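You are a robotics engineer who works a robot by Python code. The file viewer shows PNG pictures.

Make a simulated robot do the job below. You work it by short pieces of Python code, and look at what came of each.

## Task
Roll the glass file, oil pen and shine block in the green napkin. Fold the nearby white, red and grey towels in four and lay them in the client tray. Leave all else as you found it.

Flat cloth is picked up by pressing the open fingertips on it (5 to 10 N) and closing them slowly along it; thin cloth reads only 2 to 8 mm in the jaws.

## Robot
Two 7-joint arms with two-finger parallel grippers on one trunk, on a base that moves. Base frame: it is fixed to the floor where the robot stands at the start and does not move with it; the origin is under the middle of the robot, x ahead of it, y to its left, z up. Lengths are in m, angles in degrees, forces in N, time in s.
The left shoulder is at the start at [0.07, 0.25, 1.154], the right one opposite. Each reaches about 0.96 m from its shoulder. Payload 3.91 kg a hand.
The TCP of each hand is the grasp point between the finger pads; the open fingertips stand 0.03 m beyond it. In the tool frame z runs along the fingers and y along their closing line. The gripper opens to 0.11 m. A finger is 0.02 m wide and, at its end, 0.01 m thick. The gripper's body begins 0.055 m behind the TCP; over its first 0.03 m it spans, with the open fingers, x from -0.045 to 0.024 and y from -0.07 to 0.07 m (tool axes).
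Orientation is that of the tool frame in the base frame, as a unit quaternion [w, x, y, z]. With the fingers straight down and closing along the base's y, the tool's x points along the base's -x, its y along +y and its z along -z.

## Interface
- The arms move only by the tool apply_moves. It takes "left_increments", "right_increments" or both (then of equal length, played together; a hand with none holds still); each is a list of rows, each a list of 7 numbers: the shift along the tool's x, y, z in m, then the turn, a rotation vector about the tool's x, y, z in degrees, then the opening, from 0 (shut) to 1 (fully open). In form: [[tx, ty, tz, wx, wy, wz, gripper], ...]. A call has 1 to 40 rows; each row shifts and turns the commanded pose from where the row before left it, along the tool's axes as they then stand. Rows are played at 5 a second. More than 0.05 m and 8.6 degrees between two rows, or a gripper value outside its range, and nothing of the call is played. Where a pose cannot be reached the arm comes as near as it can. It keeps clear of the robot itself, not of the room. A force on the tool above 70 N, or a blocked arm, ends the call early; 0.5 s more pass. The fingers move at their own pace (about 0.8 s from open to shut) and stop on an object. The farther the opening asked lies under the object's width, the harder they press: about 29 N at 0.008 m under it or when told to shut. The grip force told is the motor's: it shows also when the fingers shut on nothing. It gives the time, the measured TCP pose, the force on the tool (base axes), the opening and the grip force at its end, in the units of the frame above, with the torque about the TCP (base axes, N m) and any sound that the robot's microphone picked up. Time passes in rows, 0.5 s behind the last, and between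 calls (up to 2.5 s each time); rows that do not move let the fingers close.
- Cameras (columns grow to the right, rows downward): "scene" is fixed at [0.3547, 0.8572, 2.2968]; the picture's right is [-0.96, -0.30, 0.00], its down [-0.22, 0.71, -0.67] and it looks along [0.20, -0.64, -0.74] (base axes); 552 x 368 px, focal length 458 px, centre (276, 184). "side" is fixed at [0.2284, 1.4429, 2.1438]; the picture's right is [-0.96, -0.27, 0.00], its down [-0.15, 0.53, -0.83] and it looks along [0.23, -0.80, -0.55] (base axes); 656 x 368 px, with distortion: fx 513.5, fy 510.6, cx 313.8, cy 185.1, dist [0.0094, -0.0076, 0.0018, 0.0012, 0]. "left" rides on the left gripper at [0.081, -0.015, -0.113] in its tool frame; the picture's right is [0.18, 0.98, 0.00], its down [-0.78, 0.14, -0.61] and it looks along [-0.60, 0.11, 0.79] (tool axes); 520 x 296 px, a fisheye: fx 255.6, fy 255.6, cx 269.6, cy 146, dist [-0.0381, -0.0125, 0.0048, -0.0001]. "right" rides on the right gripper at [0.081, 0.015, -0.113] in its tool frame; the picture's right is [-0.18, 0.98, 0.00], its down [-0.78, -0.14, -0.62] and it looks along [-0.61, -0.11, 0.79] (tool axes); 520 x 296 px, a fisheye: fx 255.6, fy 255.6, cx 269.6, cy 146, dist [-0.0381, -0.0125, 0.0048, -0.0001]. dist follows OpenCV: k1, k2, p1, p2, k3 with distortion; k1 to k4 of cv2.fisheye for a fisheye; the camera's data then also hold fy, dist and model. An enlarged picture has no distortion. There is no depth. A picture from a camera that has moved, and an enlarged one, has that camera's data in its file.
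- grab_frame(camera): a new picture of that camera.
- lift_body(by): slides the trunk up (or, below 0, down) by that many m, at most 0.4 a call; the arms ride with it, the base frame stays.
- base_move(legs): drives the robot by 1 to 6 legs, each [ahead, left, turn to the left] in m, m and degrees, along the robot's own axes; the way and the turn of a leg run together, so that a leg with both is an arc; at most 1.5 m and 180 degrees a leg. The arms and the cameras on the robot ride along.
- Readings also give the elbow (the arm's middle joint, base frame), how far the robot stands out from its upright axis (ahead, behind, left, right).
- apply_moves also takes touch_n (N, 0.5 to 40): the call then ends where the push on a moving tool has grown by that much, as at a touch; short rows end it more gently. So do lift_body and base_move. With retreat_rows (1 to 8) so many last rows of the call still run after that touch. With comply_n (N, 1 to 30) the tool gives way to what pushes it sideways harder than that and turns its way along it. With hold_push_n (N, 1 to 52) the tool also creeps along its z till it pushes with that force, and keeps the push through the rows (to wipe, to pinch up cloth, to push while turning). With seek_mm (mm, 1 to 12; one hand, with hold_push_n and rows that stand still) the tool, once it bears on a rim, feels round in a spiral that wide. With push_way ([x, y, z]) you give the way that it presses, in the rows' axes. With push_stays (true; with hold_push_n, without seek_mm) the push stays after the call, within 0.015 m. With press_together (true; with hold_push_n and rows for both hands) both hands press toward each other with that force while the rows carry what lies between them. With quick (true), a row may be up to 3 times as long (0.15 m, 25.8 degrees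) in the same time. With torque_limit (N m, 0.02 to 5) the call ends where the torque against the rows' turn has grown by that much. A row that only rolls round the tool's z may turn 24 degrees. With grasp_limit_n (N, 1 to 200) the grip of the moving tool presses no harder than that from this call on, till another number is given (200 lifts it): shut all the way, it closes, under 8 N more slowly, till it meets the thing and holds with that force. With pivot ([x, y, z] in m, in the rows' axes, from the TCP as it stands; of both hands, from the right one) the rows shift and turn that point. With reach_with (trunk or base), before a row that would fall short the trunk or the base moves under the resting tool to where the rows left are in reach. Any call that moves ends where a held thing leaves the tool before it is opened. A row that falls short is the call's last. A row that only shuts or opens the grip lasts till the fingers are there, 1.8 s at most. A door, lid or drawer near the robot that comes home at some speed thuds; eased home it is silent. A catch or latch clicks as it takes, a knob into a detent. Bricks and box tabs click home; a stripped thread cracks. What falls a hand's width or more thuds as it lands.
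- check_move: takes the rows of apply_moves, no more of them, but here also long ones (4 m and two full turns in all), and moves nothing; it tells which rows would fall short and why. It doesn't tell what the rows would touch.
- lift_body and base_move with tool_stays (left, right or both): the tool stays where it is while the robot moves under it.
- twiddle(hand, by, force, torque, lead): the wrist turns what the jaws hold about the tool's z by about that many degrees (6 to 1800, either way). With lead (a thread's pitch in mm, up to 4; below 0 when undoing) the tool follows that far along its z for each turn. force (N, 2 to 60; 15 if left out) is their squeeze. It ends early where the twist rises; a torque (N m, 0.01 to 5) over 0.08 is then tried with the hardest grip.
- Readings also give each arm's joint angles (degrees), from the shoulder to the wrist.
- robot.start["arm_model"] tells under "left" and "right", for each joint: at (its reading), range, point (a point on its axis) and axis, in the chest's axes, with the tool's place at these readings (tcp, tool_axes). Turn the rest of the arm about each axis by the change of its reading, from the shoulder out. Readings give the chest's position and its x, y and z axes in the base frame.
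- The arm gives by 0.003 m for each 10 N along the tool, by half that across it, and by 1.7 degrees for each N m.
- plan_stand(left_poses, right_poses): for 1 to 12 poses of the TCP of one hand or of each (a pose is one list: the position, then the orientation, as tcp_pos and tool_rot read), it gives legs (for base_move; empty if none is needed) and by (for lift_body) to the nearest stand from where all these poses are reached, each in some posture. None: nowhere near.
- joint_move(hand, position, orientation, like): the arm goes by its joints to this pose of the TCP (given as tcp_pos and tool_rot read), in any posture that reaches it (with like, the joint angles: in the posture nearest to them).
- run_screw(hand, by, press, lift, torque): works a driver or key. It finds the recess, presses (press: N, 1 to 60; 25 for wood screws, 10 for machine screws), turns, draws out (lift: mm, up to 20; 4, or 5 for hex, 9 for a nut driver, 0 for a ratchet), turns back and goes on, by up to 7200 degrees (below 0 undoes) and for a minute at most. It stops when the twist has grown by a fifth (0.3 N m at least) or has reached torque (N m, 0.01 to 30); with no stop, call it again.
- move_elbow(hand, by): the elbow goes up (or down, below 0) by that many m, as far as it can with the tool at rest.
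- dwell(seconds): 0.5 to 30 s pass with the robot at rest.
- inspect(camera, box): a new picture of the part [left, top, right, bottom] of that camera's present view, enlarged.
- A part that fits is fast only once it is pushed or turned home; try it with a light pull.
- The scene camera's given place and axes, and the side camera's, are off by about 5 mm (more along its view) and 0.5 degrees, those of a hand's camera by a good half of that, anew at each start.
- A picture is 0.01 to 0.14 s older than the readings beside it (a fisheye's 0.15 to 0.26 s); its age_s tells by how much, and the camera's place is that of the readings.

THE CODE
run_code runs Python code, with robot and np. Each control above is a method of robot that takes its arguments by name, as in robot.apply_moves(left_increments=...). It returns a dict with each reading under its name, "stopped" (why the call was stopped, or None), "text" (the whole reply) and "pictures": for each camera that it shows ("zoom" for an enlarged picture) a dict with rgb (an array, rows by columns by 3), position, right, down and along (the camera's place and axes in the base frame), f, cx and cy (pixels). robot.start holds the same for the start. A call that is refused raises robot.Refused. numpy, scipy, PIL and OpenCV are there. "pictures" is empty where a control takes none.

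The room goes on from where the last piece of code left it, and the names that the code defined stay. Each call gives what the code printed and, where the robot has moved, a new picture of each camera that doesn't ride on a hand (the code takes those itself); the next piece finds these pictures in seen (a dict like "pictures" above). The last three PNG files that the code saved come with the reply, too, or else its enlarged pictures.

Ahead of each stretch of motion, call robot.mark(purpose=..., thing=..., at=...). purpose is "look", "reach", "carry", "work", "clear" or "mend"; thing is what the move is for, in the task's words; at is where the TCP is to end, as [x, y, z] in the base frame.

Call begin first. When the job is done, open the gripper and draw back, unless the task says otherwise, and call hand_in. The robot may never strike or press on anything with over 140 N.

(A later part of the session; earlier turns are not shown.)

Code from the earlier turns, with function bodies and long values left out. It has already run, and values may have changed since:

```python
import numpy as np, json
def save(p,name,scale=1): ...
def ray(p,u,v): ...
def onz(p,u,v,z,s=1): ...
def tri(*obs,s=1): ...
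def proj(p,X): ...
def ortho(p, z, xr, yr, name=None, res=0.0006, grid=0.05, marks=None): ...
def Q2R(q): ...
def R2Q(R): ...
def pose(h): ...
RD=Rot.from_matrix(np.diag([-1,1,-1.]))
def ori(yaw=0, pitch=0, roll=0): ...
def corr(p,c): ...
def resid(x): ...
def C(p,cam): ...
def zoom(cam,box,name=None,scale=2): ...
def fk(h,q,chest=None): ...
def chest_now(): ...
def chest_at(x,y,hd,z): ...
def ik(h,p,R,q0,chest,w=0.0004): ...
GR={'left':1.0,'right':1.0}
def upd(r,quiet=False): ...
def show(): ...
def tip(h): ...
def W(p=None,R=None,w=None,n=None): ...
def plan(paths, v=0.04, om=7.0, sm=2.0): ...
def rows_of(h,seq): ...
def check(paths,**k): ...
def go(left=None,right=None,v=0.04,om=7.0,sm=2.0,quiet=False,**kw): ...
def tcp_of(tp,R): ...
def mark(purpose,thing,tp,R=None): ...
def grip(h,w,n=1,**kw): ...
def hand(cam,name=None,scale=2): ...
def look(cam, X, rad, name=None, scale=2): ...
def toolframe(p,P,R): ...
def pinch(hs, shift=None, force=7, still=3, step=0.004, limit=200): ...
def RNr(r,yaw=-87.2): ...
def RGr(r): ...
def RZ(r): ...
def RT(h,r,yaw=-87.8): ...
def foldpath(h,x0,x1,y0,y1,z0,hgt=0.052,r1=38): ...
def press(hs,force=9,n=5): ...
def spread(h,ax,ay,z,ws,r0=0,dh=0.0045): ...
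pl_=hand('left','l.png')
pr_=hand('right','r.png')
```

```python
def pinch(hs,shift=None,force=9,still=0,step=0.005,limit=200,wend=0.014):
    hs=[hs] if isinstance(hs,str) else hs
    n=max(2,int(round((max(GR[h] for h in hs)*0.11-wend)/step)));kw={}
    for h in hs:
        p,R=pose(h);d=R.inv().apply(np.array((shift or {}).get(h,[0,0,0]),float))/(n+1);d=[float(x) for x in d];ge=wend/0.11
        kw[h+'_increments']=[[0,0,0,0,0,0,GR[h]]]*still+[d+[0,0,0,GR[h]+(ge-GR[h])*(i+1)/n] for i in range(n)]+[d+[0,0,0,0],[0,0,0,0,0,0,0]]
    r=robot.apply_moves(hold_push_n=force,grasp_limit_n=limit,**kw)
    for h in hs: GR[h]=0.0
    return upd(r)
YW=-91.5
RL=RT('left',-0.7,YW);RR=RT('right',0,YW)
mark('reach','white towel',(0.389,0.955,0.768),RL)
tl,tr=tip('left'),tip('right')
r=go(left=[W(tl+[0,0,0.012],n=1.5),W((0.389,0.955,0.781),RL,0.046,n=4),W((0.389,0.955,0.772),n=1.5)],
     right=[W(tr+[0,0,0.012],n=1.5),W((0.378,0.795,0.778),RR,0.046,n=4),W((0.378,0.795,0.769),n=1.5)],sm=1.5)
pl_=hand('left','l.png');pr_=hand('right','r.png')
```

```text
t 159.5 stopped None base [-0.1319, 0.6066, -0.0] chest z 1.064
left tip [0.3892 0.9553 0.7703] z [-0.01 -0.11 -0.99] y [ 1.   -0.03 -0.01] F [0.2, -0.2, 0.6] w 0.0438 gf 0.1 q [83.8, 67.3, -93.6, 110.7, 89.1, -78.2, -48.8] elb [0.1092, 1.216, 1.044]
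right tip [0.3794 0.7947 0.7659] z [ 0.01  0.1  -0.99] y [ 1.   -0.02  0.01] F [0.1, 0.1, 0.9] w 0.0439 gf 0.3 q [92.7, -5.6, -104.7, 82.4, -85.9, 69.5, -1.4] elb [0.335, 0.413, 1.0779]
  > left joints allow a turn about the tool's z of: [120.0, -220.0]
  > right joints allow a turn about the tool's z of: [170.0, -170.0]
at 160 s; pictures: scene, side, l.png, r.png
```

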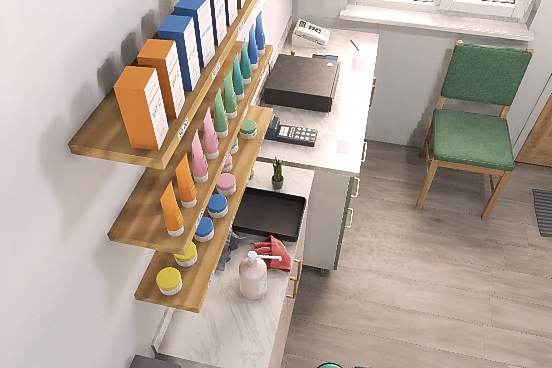

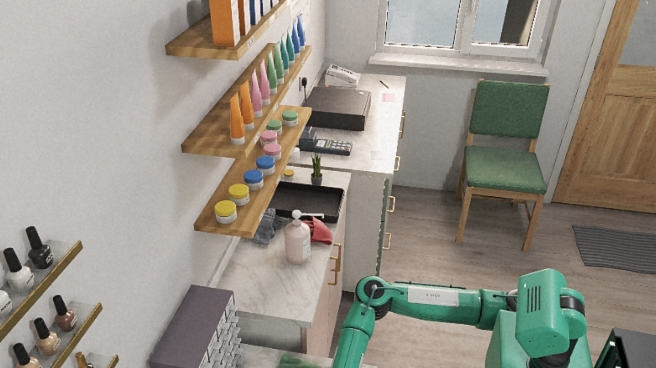

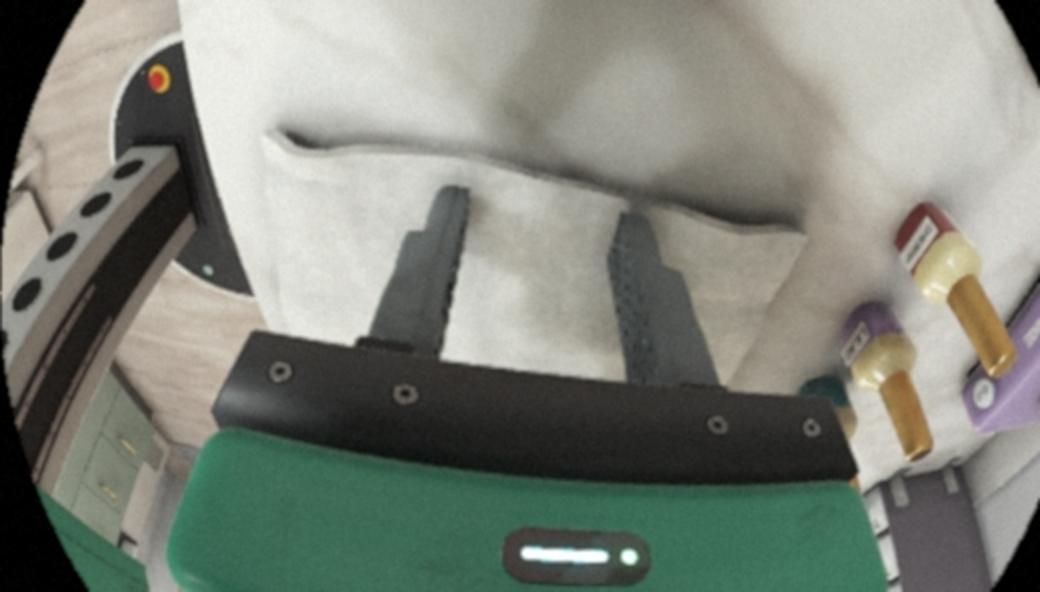

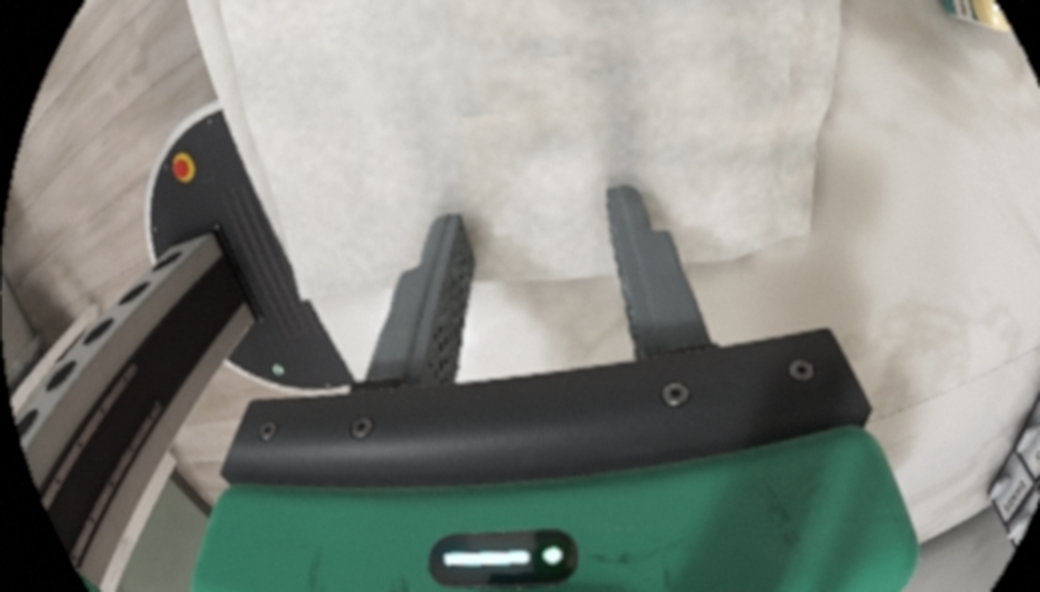

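```python
for nm,p,z,pts in (('L',pl_,0.769,[(268,134),(805,234),(455,186),(635,212)]),('R',pr_,0.763,[(810,236),(302,301),(450,215),(625,186)])):
    for u,v in pts: print(nm,(u,v),onz(p,u,v,z,2))
mark('work','white towel',(0.389,0.955,0.767),RL)
b=press(['left','right'],9,4)
```

```text
L (268, 134) [0.2972 0.9774 0.769 ]
L (805, 234) [0.4839 0.9674 0.769 ]
L (455, 186) [0.3614 0.9634 0.769 ]
L (635, 212) [0.4193 0.9631 0.769 ]
R (810, 236) [0.4747 0.7717 0.763 ]
R (302, 301) [0.2807 0.7814 0.763 ]
R (450, 215) [0.3498 0.8023 0.763 ]
R (625, 186) [0.4074 0.8011 0.763 ]
left tip [0.3899 0.9547 0.7677] F [-1.1281  1.0088 -8.0256] T [-0.0811  0.0223 -0.0115] bears at y=0.0063 of +-0.0259
right tip [0.3796 0.7948 0.7644] F [-0.6702  0.4615 -8.1042] T [ 0.0498 -0.0908 -0.0164] bears at y=-0.0079 of +-0.0261
at 161 s; pictures: scene, side
```

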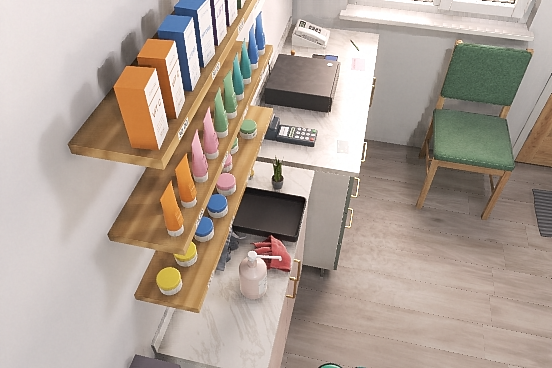

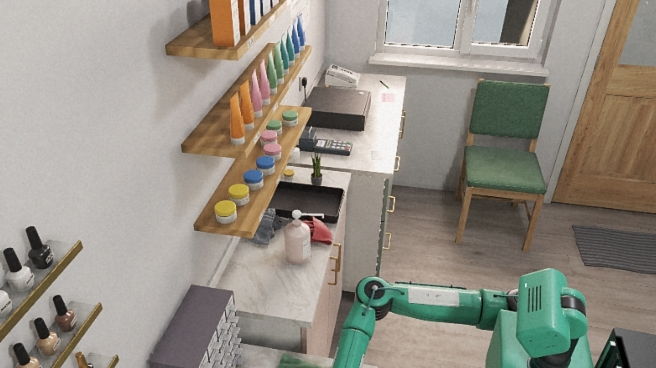

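```python
r=pinch(['left','right'],force=9)
pl_=hand('left','l.png');pr_=hand('right','r.png')
```

```text
t 168.8 stopped None base [-0.1319, 0.6066, -0.0] chest z 1.0639
left tip [0.3897 0.9549 0.7678] z [-0.01 -0.1  -0.99] y [ 1.   -0.03 -0.01] F [1.5, 0.4, 8.8] w 0.0046 gf 28.6 q [83.3, 67.0, -93.4, 110.4, 88.6, -78.3, -48.6] elb [0.1109, 1.2153, 1.043]
right tip [0.3802 0.7954 0.7643] z [ 0.02  0.1  -0.99] y [ 1.   -0.02  0.01] F [0.8, -1.8, 8.8] w 0.0069 gf 7.7 q [92.5, -5.9, -104.8, 81.8, -86.1, 69.5, -1.7] elb [0.335, 0.415, 1.0761]
  > left joints allow a turn about the tool's z of: [120.0, -220.0]
  > right joints allow a turn about the tool's z of: [170.0, -170.0]
at 169 s; pictures: scene, side, l.png, r.png
```

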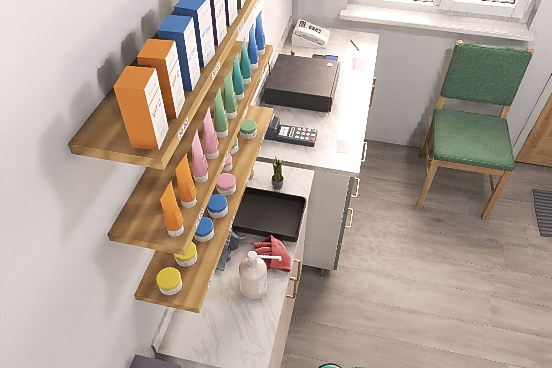

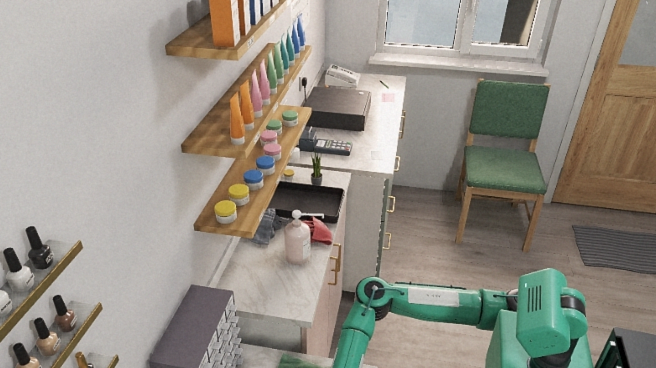

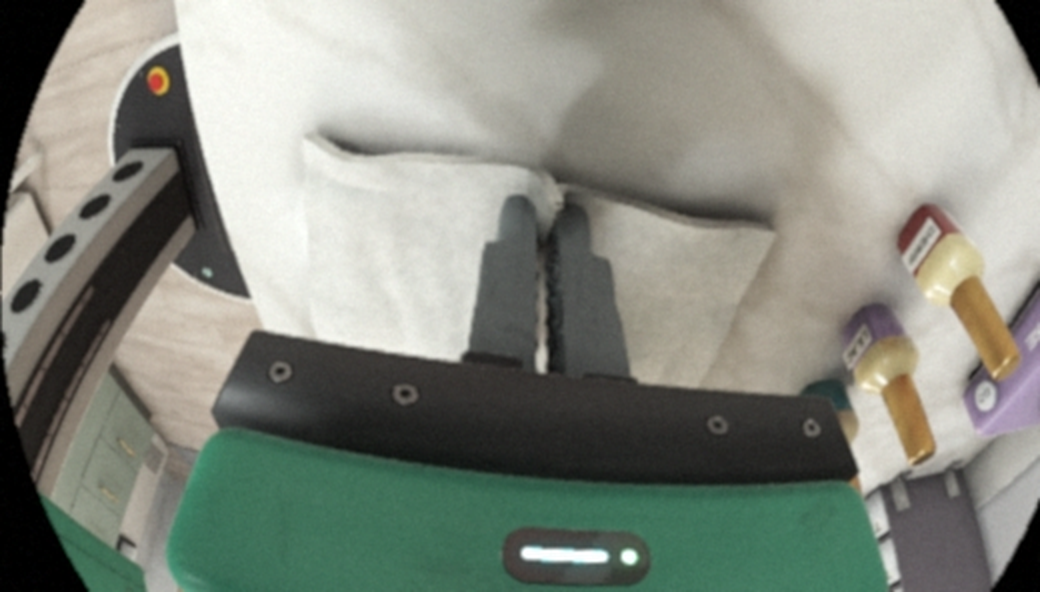

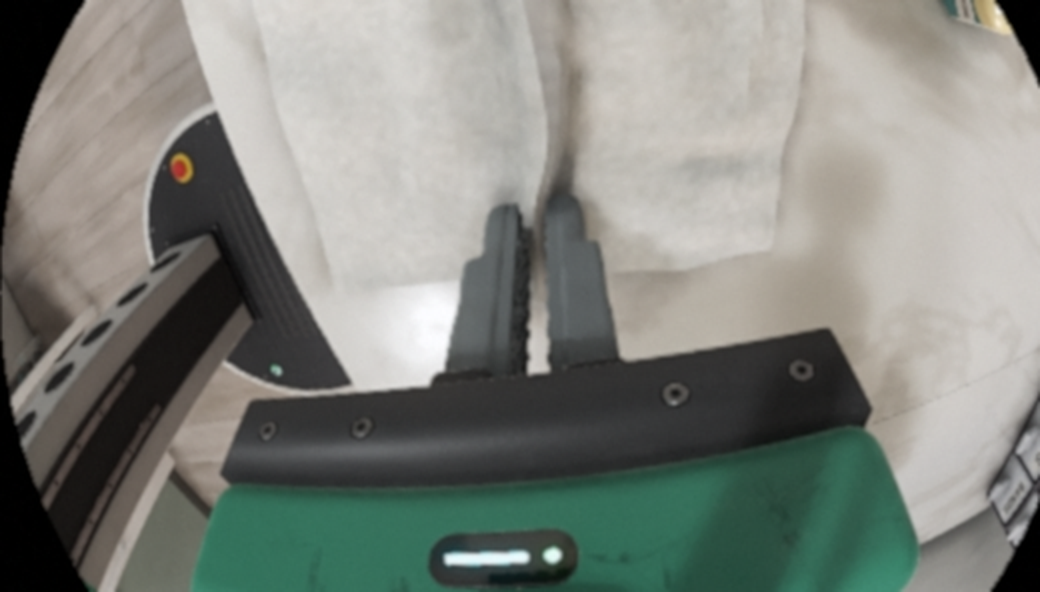

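```python
def RT2(h,r,yaw=-90): return ori(yaw,6 if h=='left' else -6,r)
def both(x,z,r,n=None,w=None,dy=0.0,sep=0.163):
    yc=0.875+dy
    return (W((x,yc+sep/2,z+0.003),RT2('left',r),w,n),W((x,yc-sep/2,z),RT2('right',r),w,n))
def go2(wps,**k): return go(left=[a for a,b in wps],right=[b for a,b in wps],**k)
def check2(wps,**k): return check({'left':[a for a,b in wps],'right':[b for a,b in wps]},**k)
up=[both(0.392,0.80,0,2,sep=0.161),both(0.45,0.878,8,4,dy=-0.01)]
down=[both(0.435,0.845,15,2,dy=-0.01),both(0.40,0.805,28,3,dy=-0.01),both(0.365,0.783,38,2.5,dy=-0.01),both(0.345,0.777,42,2,dy=-0.01)]
check2(up+down)
mark('work','white towel',(0.45,0.9465,0.881),RT2('left',8))
r=go2(up)
pl_=hand('left','l.png');pr_=hand('right','r.png')
z=look('right',(0.45,0.88,0.83),0.09,'z1.png')
```

```text
18 rows: every row is in reach
t 170.9 stopped None base [-0.1319, 0.6066, -0.0] chest z 1.0643
left tip [0.4505 0.9461 0.8765] z [ 0.14 -0.11 -0.98] y [0.99 0.02 0.13] F [0.3, -0.1, -0.1] w 0.0046 gf 29.4 q [92.1, 63.9, -87.8, 106.7, 91.1, -83.6, -46.7] elb [0.132, 1.204, 1.0722]
right tip [0.45   0.7835 0.8737] z [ 0.14  0.1  -0.98] y [ 0.99 -0.01  0.14] F [0.1, 0.3, 0.0] w 0.0061 gf 5.1 q [101.1, -3.8, -99.8, 77.6, -83.9, 74.9, -8.7] elb [0.33, 0.4001, 1.1381]
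  > left joints allow a turn about the tool's z of: [120.0, -220.0]
  > right joints allow a turn about the tool's z of: [180.0, -160.0]
at 172 s; pictures: scene, side, l.png, r.png, z1.png
```

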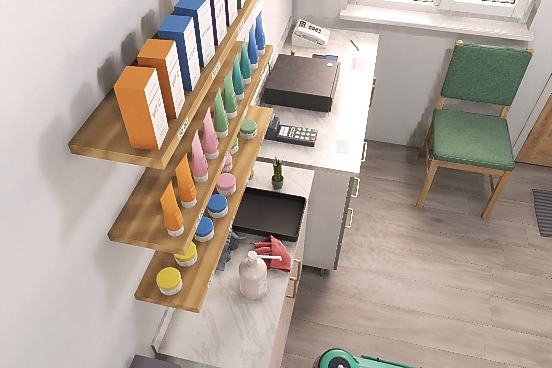

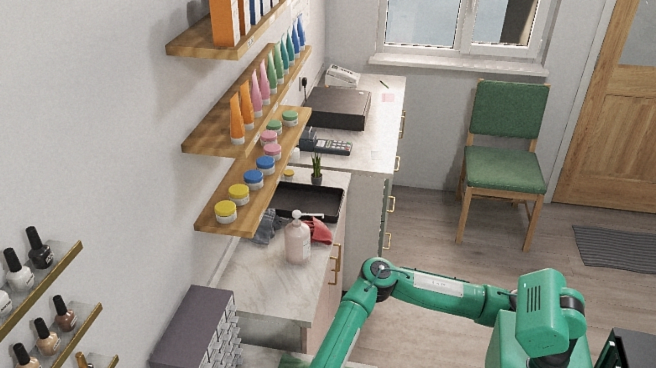

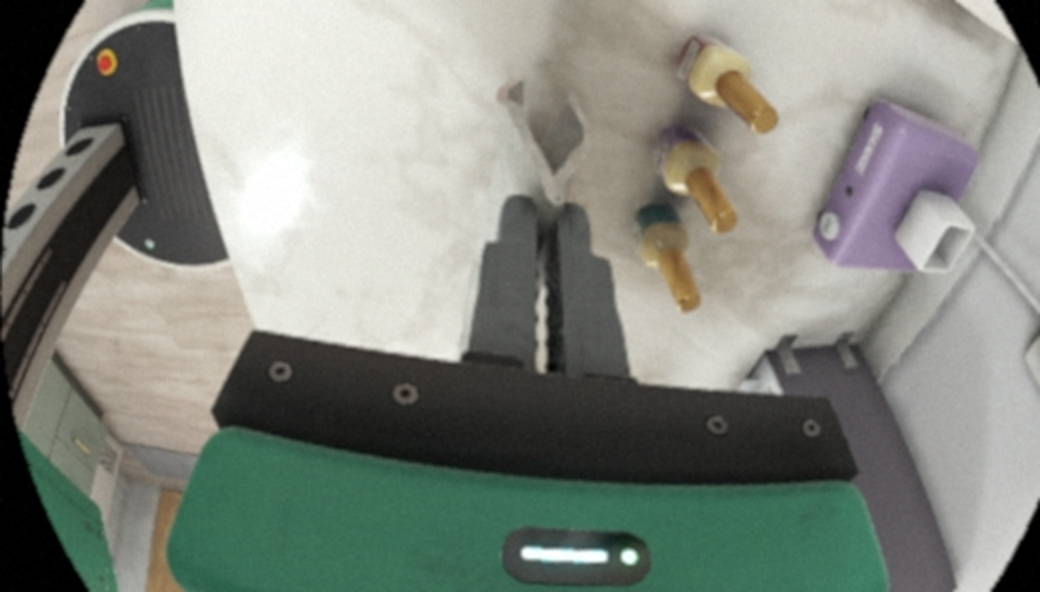

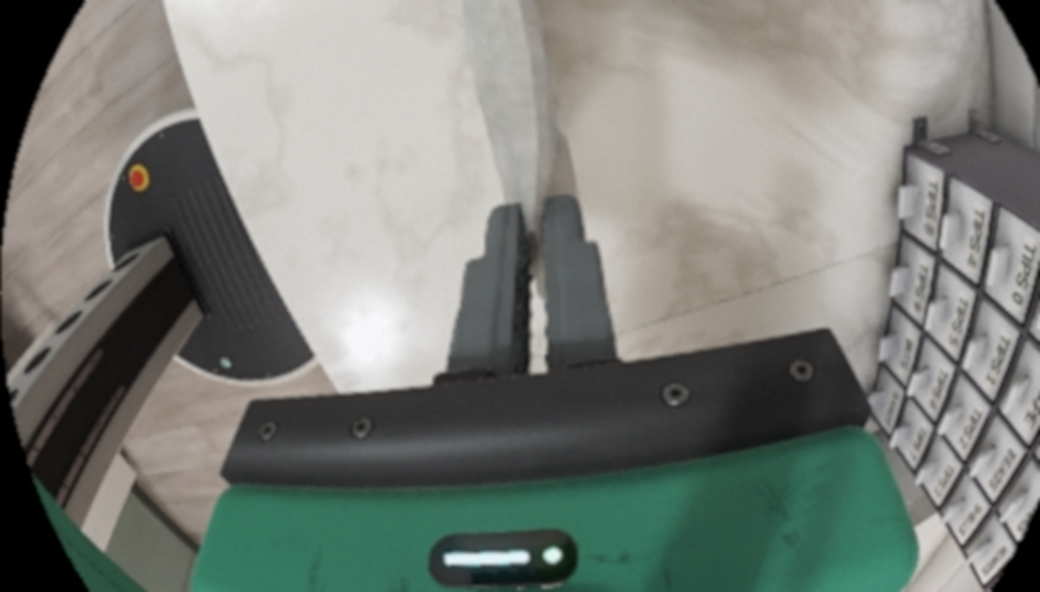

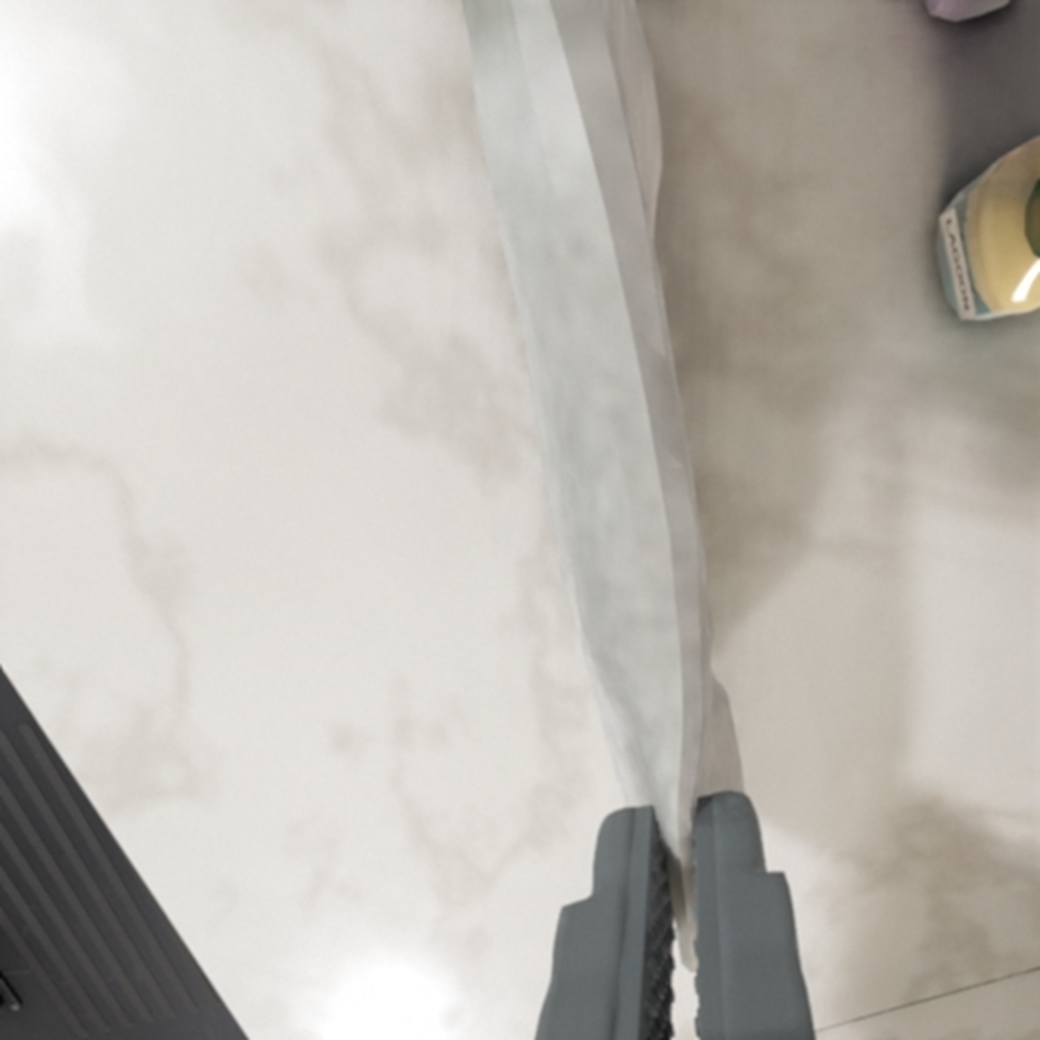

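```python
down=[both(0.447,0.856,12,1.5,dy=-0.01),both(0.42,0.842,20,2,dy=-0.01),both(0.392,0.820,28,2,dy=-0.01),both(0.365,0.795,36,2,dy=-0.01),both(0.342,0.779,42,2,dy=-0.01)]
mark('work','white towel',(0.342,0.9465,0.782),RT2('left',42))
r=go2(down,sm=1.5)
pl_=hand('left','l.png');pr_=hand('right','r.png')
z=look('right',(0.39,0.88,0.77),0.09,'z1.png')
```

```text
t 175.4 stopped None base [-0.1319, 0.6066, -0.0] chest z 1.0647
left tip [0.341  0.947  0.7814] z [ 0.67 -0.08 -0.74] y [0.74 0.06 0.67] F [0.3, -1.1, -0.2] w 0.0044 gf 29.2 q [71.0, 86.0, -96.4, 140.4, 28.3, -52.7, -12.2] elb [-0.0181, 1.2519, 1.047]
right tip [0.3413 0.7836 0.7789] z [ 0.67  0.08 -0.74] y [ 0.74 -0.08  0.66] F [0.2, 1.4, 0.4] w 0.0059 gf 4.5 q [100.0, -13.8, -115.5, 105.8, -127.5, 80.9, 43.5] elb [0.3189, 0.467, 1.1228]
  > left joints allow a turn about the tool's z of: [160.0, -180.0]
  > right joints allow a turn about the tool's z of: [160.0, -70.0]
at 176 s; pictures: scene, side, l.png, r.png, z1.png
```

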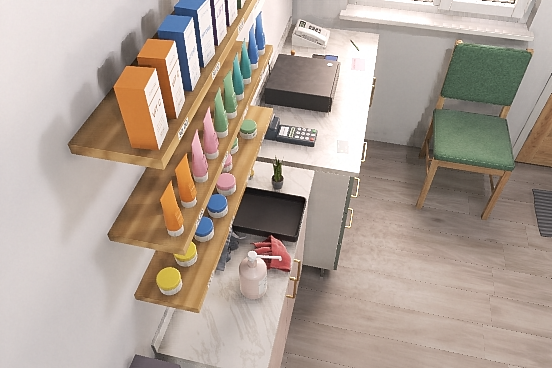

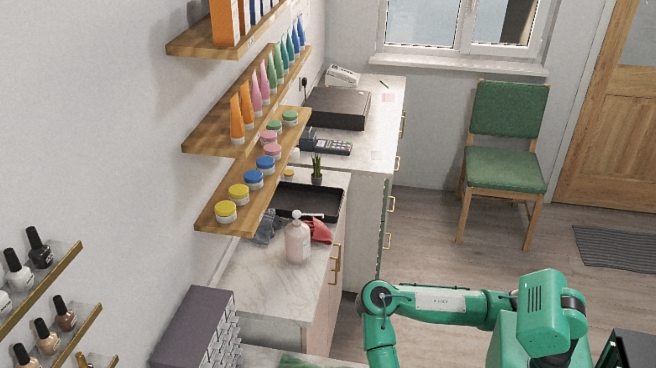

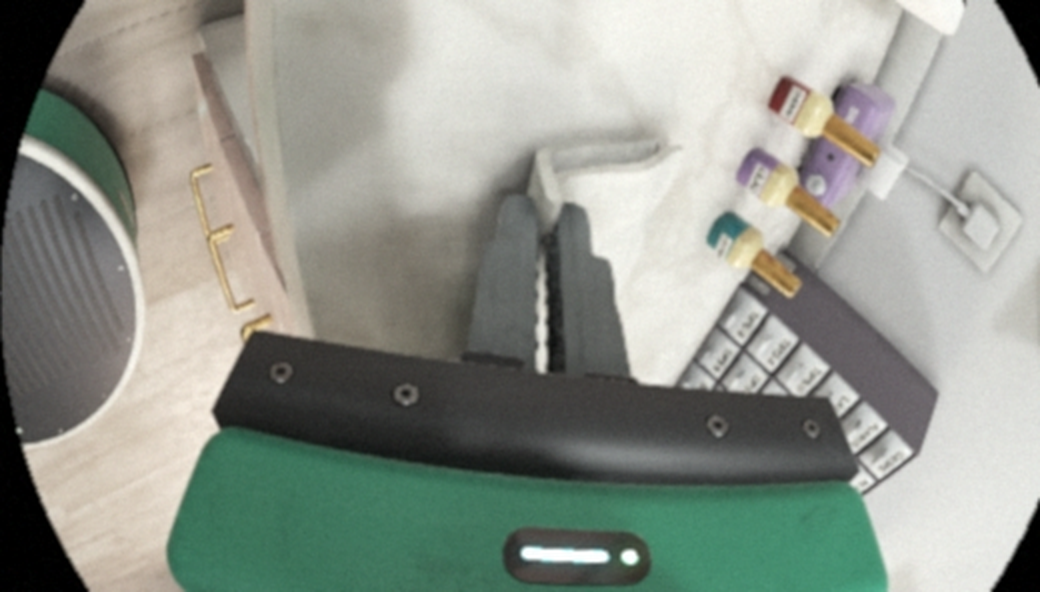

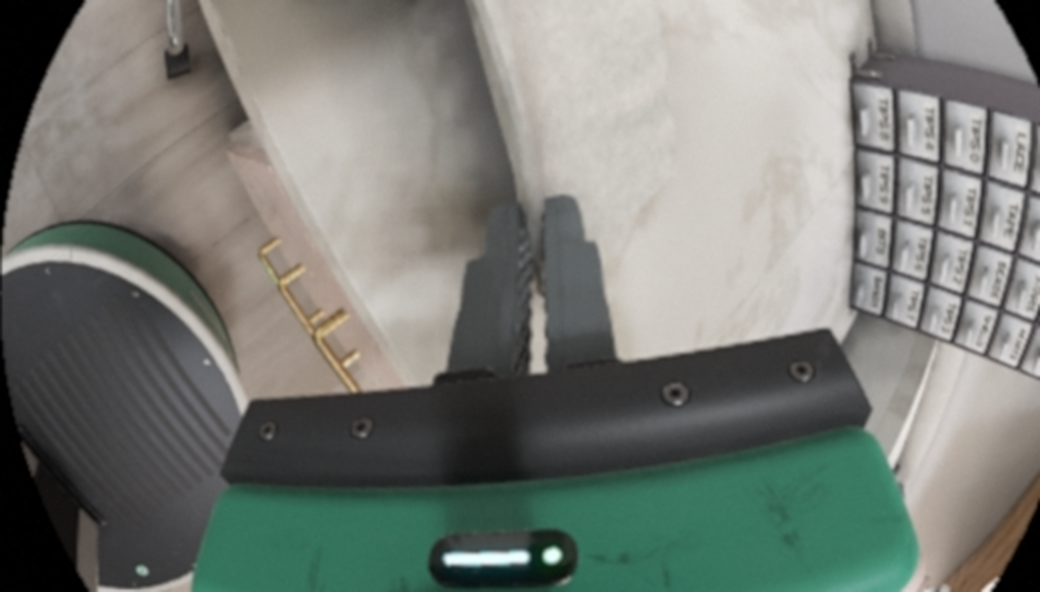

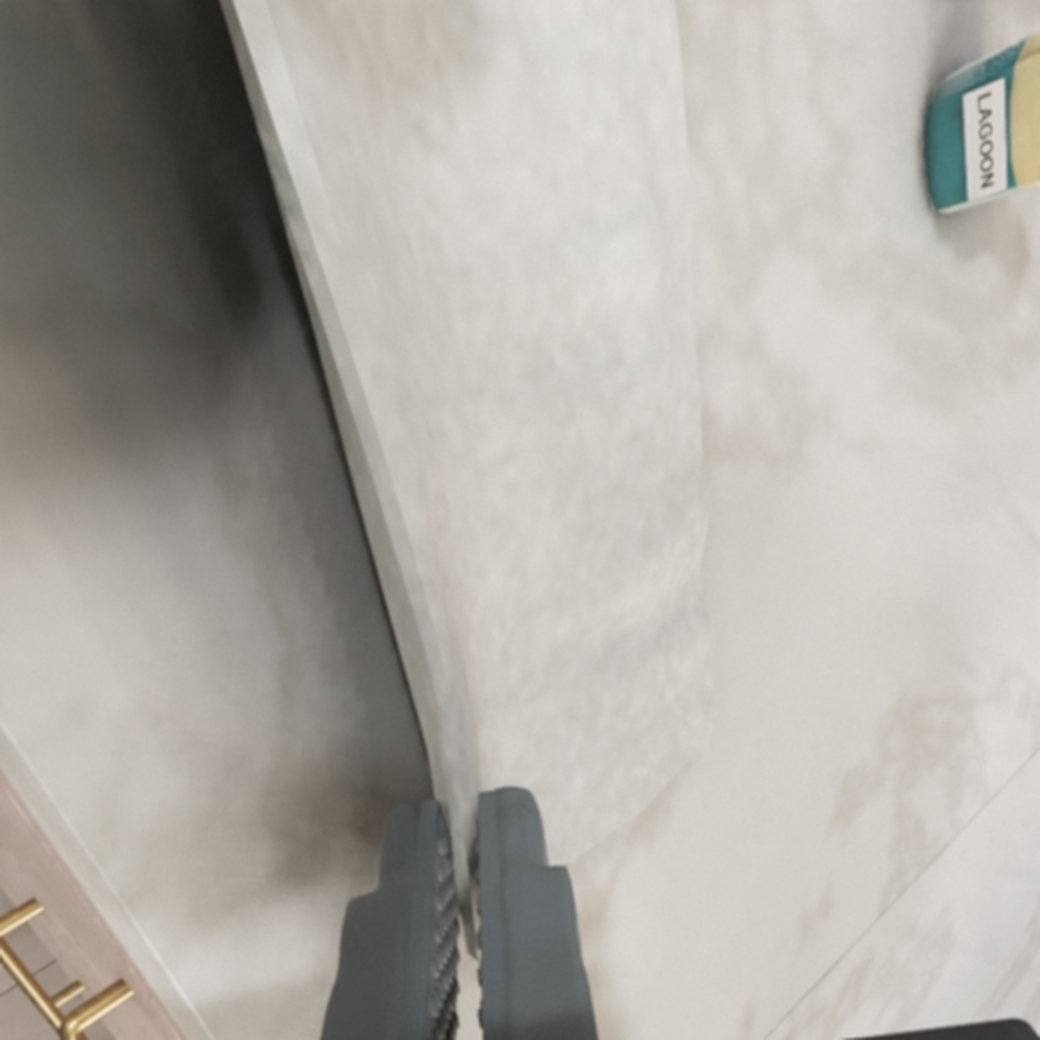

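```python
L=[W((0.342,0.9465,0.783),None,0.02,2.5),W((0.312,0.9465,0.797),None,0.022,2),W((0.31,1.0,0.86),RT2('left',28),0.04,3),W((0.34,1.07,0.92),ori(-90,10,10),0.05,5),W(n=4)]
Rr=[W((0.342,0.7835,0.780),None,0.02,2.5),W((0.312,0.7835,0.794),None,0.022,2),W((0.315,0.79,0.84),ori(-75,-4,28),0.04,3),W((0.35,0.83,0.86),ori(-35,0,10),0.055,5),W((0.375,0.865,0.845),ori(0,0,0),0.055,4)]
check({'left':L,'right':Rr},om=8)
mark('clear','white towel',(0.312,0.7835,0.794),RT2('right',42))
r=go(left=L[:2],right=Rr[:2],sm=1.0,quiet=True)
mark('reach','white towel',(0.375,0.865,0.845),RD)
r=go(left=L[2:],right=Rr[2:],om=8)
pl_=hand('left','l.png');pr_=hand('right','r.png')
ortho(pr_,0.768,(0.26,0.50),(0.72,1.02),'ro.png',res=0.0004)
```

```text
20 rows: every row is in reach
t 181.6 stopped None base [-0.1319, 0.6066, -0.0] chest z 1.0648
left tip [0.3394 1.0702 0.9204] z [ 0.17 -0.17 -0.97] y [0.98 0.03 0.17] F [0.2, -0.3, 0.1] w 0.0506 gf 0.1 q [85.0, 88.9, -73.5, 115.9, 98.6, -86.8, -61.6] elb [-0.0351, 1.253, 1.0678]
right tip [0.3749 0.8653 0.8451] z [-0. -0. -1.] y [-0.01  1.   -0.  ] F [0.0, 0.2, -0.2] w 0.0554 gf 0.1 q [97.2, -18.5, -98.5, 65.9, -79.4, 83.0, -97.1] elb [0.309, 0.5002, 1.1089]
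  > left joints allow a turn about the tool's z of: [110.0, -230.0]
  > right joints allow a turn about the tool's z of: [230.0, -70.0]
at 182 s; pictures: scene, side, l.png, r.png, ro.png
```

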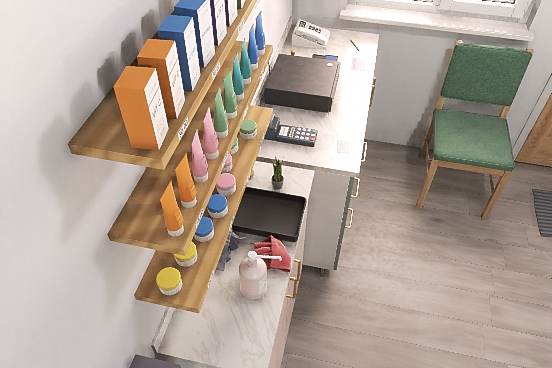

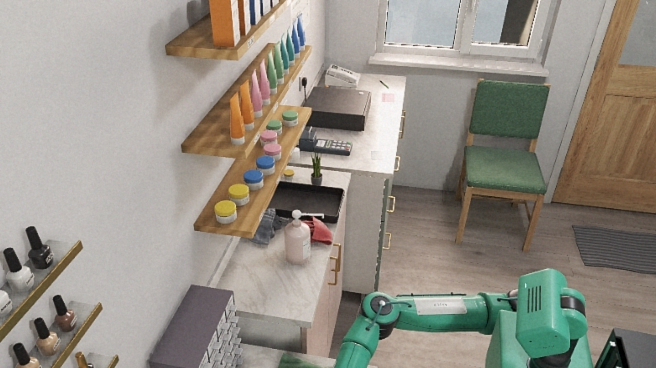

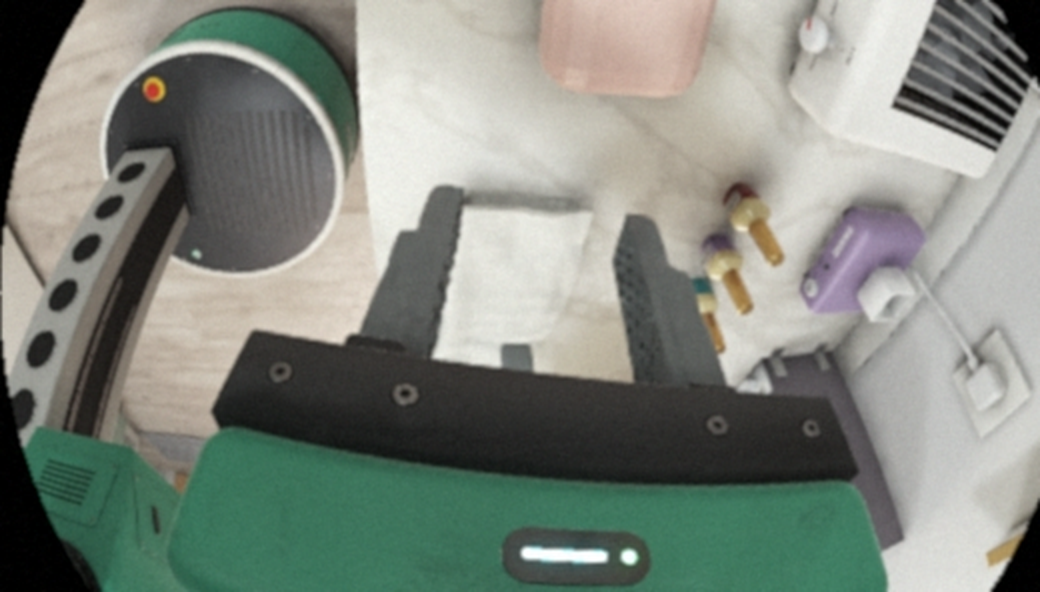

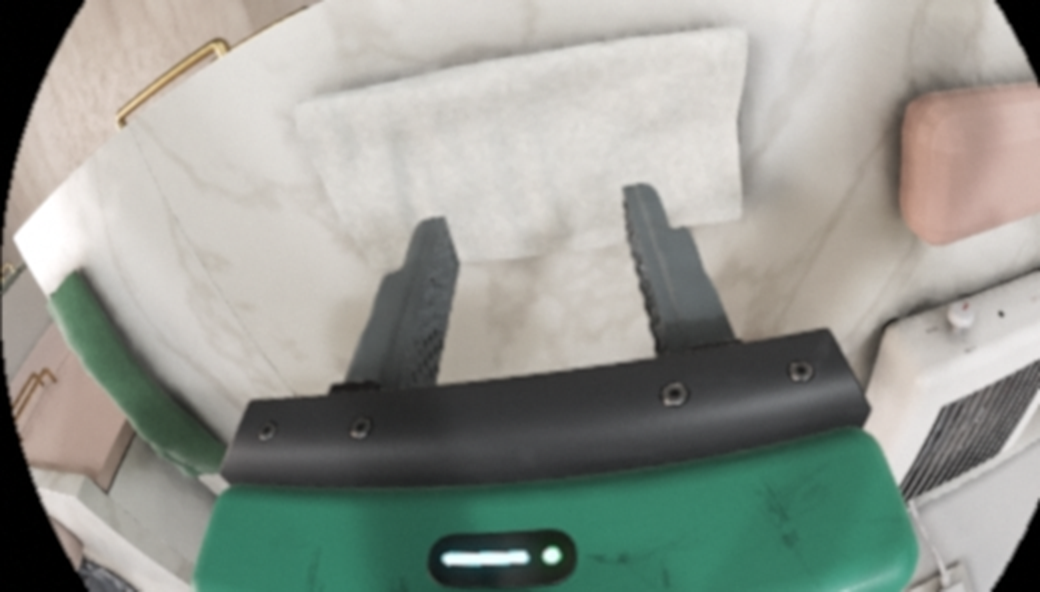

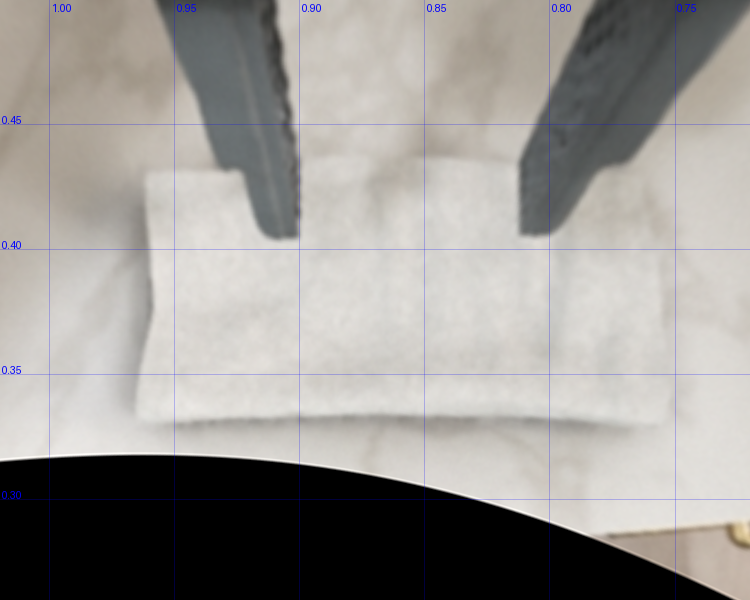

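```python
z=look('right',(0.383,0.86,0.768),0.12,'z1.png')
ortho(z,0.768,(0.30,0.47),(0.72,1.0),'ro.png',res=0.0003)
mark('reach','white towel',(0.383,0.859,0.767),RD)
r=go(right=[W((0.383,0.859,0.80),ori(0,0,0),0.056,2),W((0.383,0.859,0.774),n=2)])
b=press('right',9,5)
pr_=hand('right','r.png')
```

```text
t 183.1 stopped None base [-0.1319, 0.6066, -0.0] chest z 1.0648
left tip [0.3393 1.0703 0.9204] z [ 0.17 -0.17 -0.97] y [0.98 0.03 0.17] F [0.1, -0.2, 0.2] w 0.0506 gf 0.1 q [85.0, 88.9, -73.5, 115.9, 98.6, -86.8, -61.6] elb [-0.0351, 1.253, 1.0678]
right tip [0.3835 0.859  0.7738] z [-0. -0. -1.] y [ 0.  1. -0.] F [0.2, 0.1, -0.1] w 0.0554 gf 0.0 q [91.3, -18.6, -103.2, 64.5, -83.1, 78.3, -97.6] elb [0.3122, 0.5, 1.069]
  > right joints allow a turn about the tool's z of: [270.0, -70.0]
right tip [0.3832 0.8595 0.7668] F [ 0.8006  0.28   -9.2006] T [ 0.02 -0.    0.  ] bears at y=-0.0031 of +-0.0317
at 184 s; pictures: scene, side, z1.png, ro.png, r.png
```

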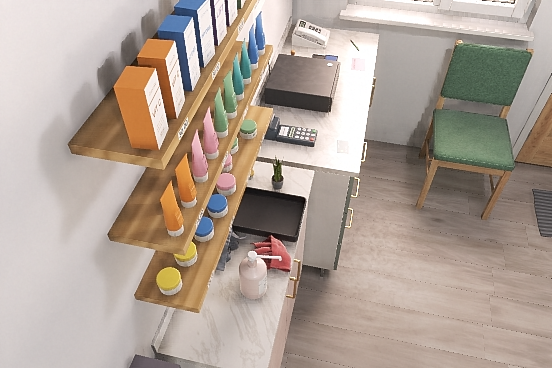

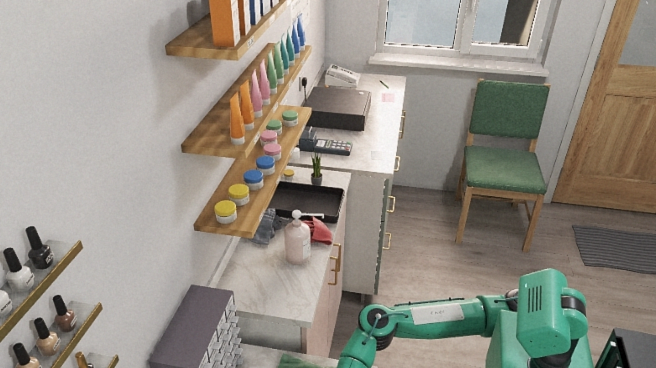

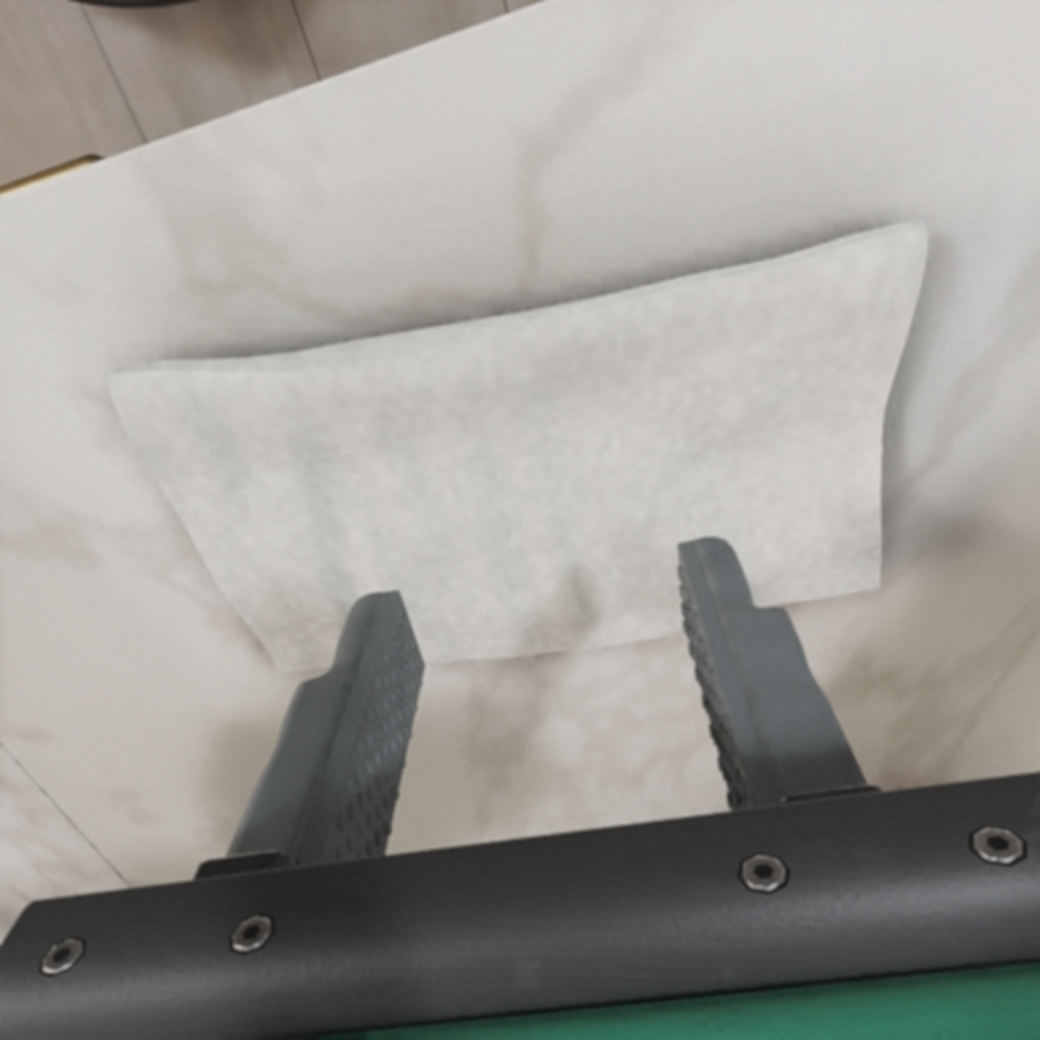

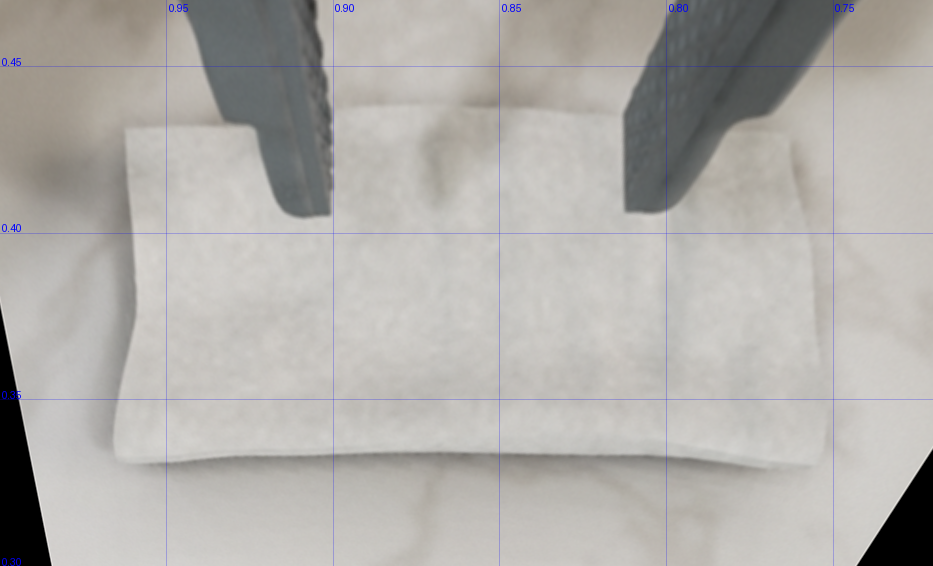

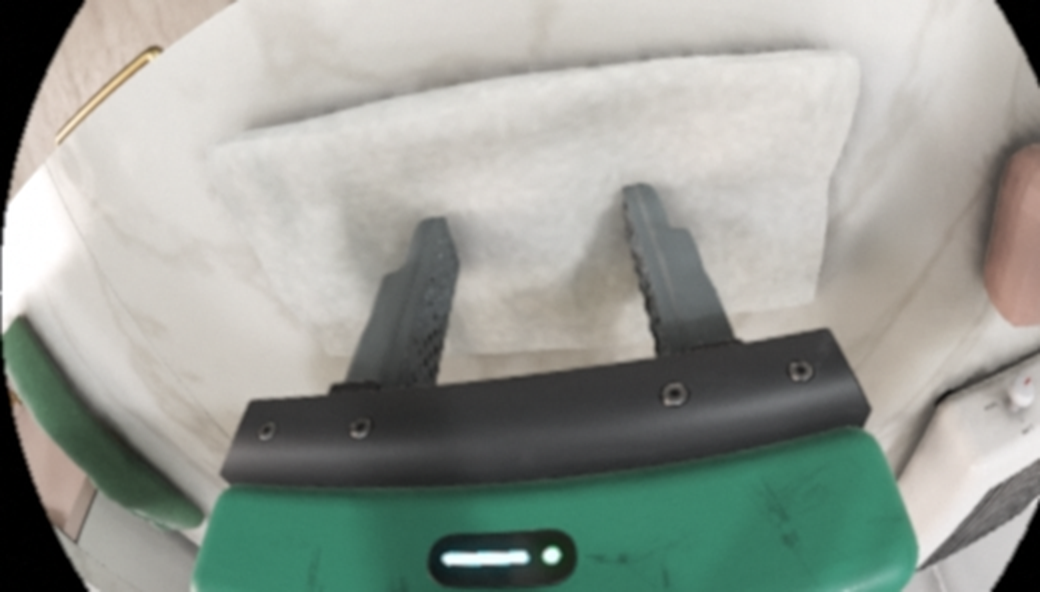

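```python
mark('work','white towel',(0.383,0.859,0.767),RD)
r=pinch('right',force=9,step=0.006,wend=0.022)
pr_=hand('right','r.png')
z=look('left',(0.383,0.86,0.775),0.07,'z1.png')
```

```text
t 191.5 stopped None base [-0.1319, 0.6066, -0.0] chest z 1.065
left tip [0.3391 1.0698 0.9207] z [ 0.18 -0.17 -0.97] y [0.98 0.03 0.17] F [0.2, -0.2, 0.0] w 0.0506 gf 0.1 q [85.0, 88.8, -73.5, 115.9, 98.6, -86.8, -61.6] elb [-0.0339, 1.2531, 1.0681]
right tip [0.3836 0.8599 0.767 ] z [ 0.  0. -1.] y [0. 1. 0.] F [1.0, 0.7, 9.1] w 0.0087 gf 7.5 q [90.7, -18.6, -103.6, 64.4, -83.6, 77.5, -97.6] elb [0.3121, 0.4999, 1.0648]
  > right joints allow a turn about the tool's z of: [270.0, -70.0]
at 192 s; pictures: scene, side, r.png, z1.png
```

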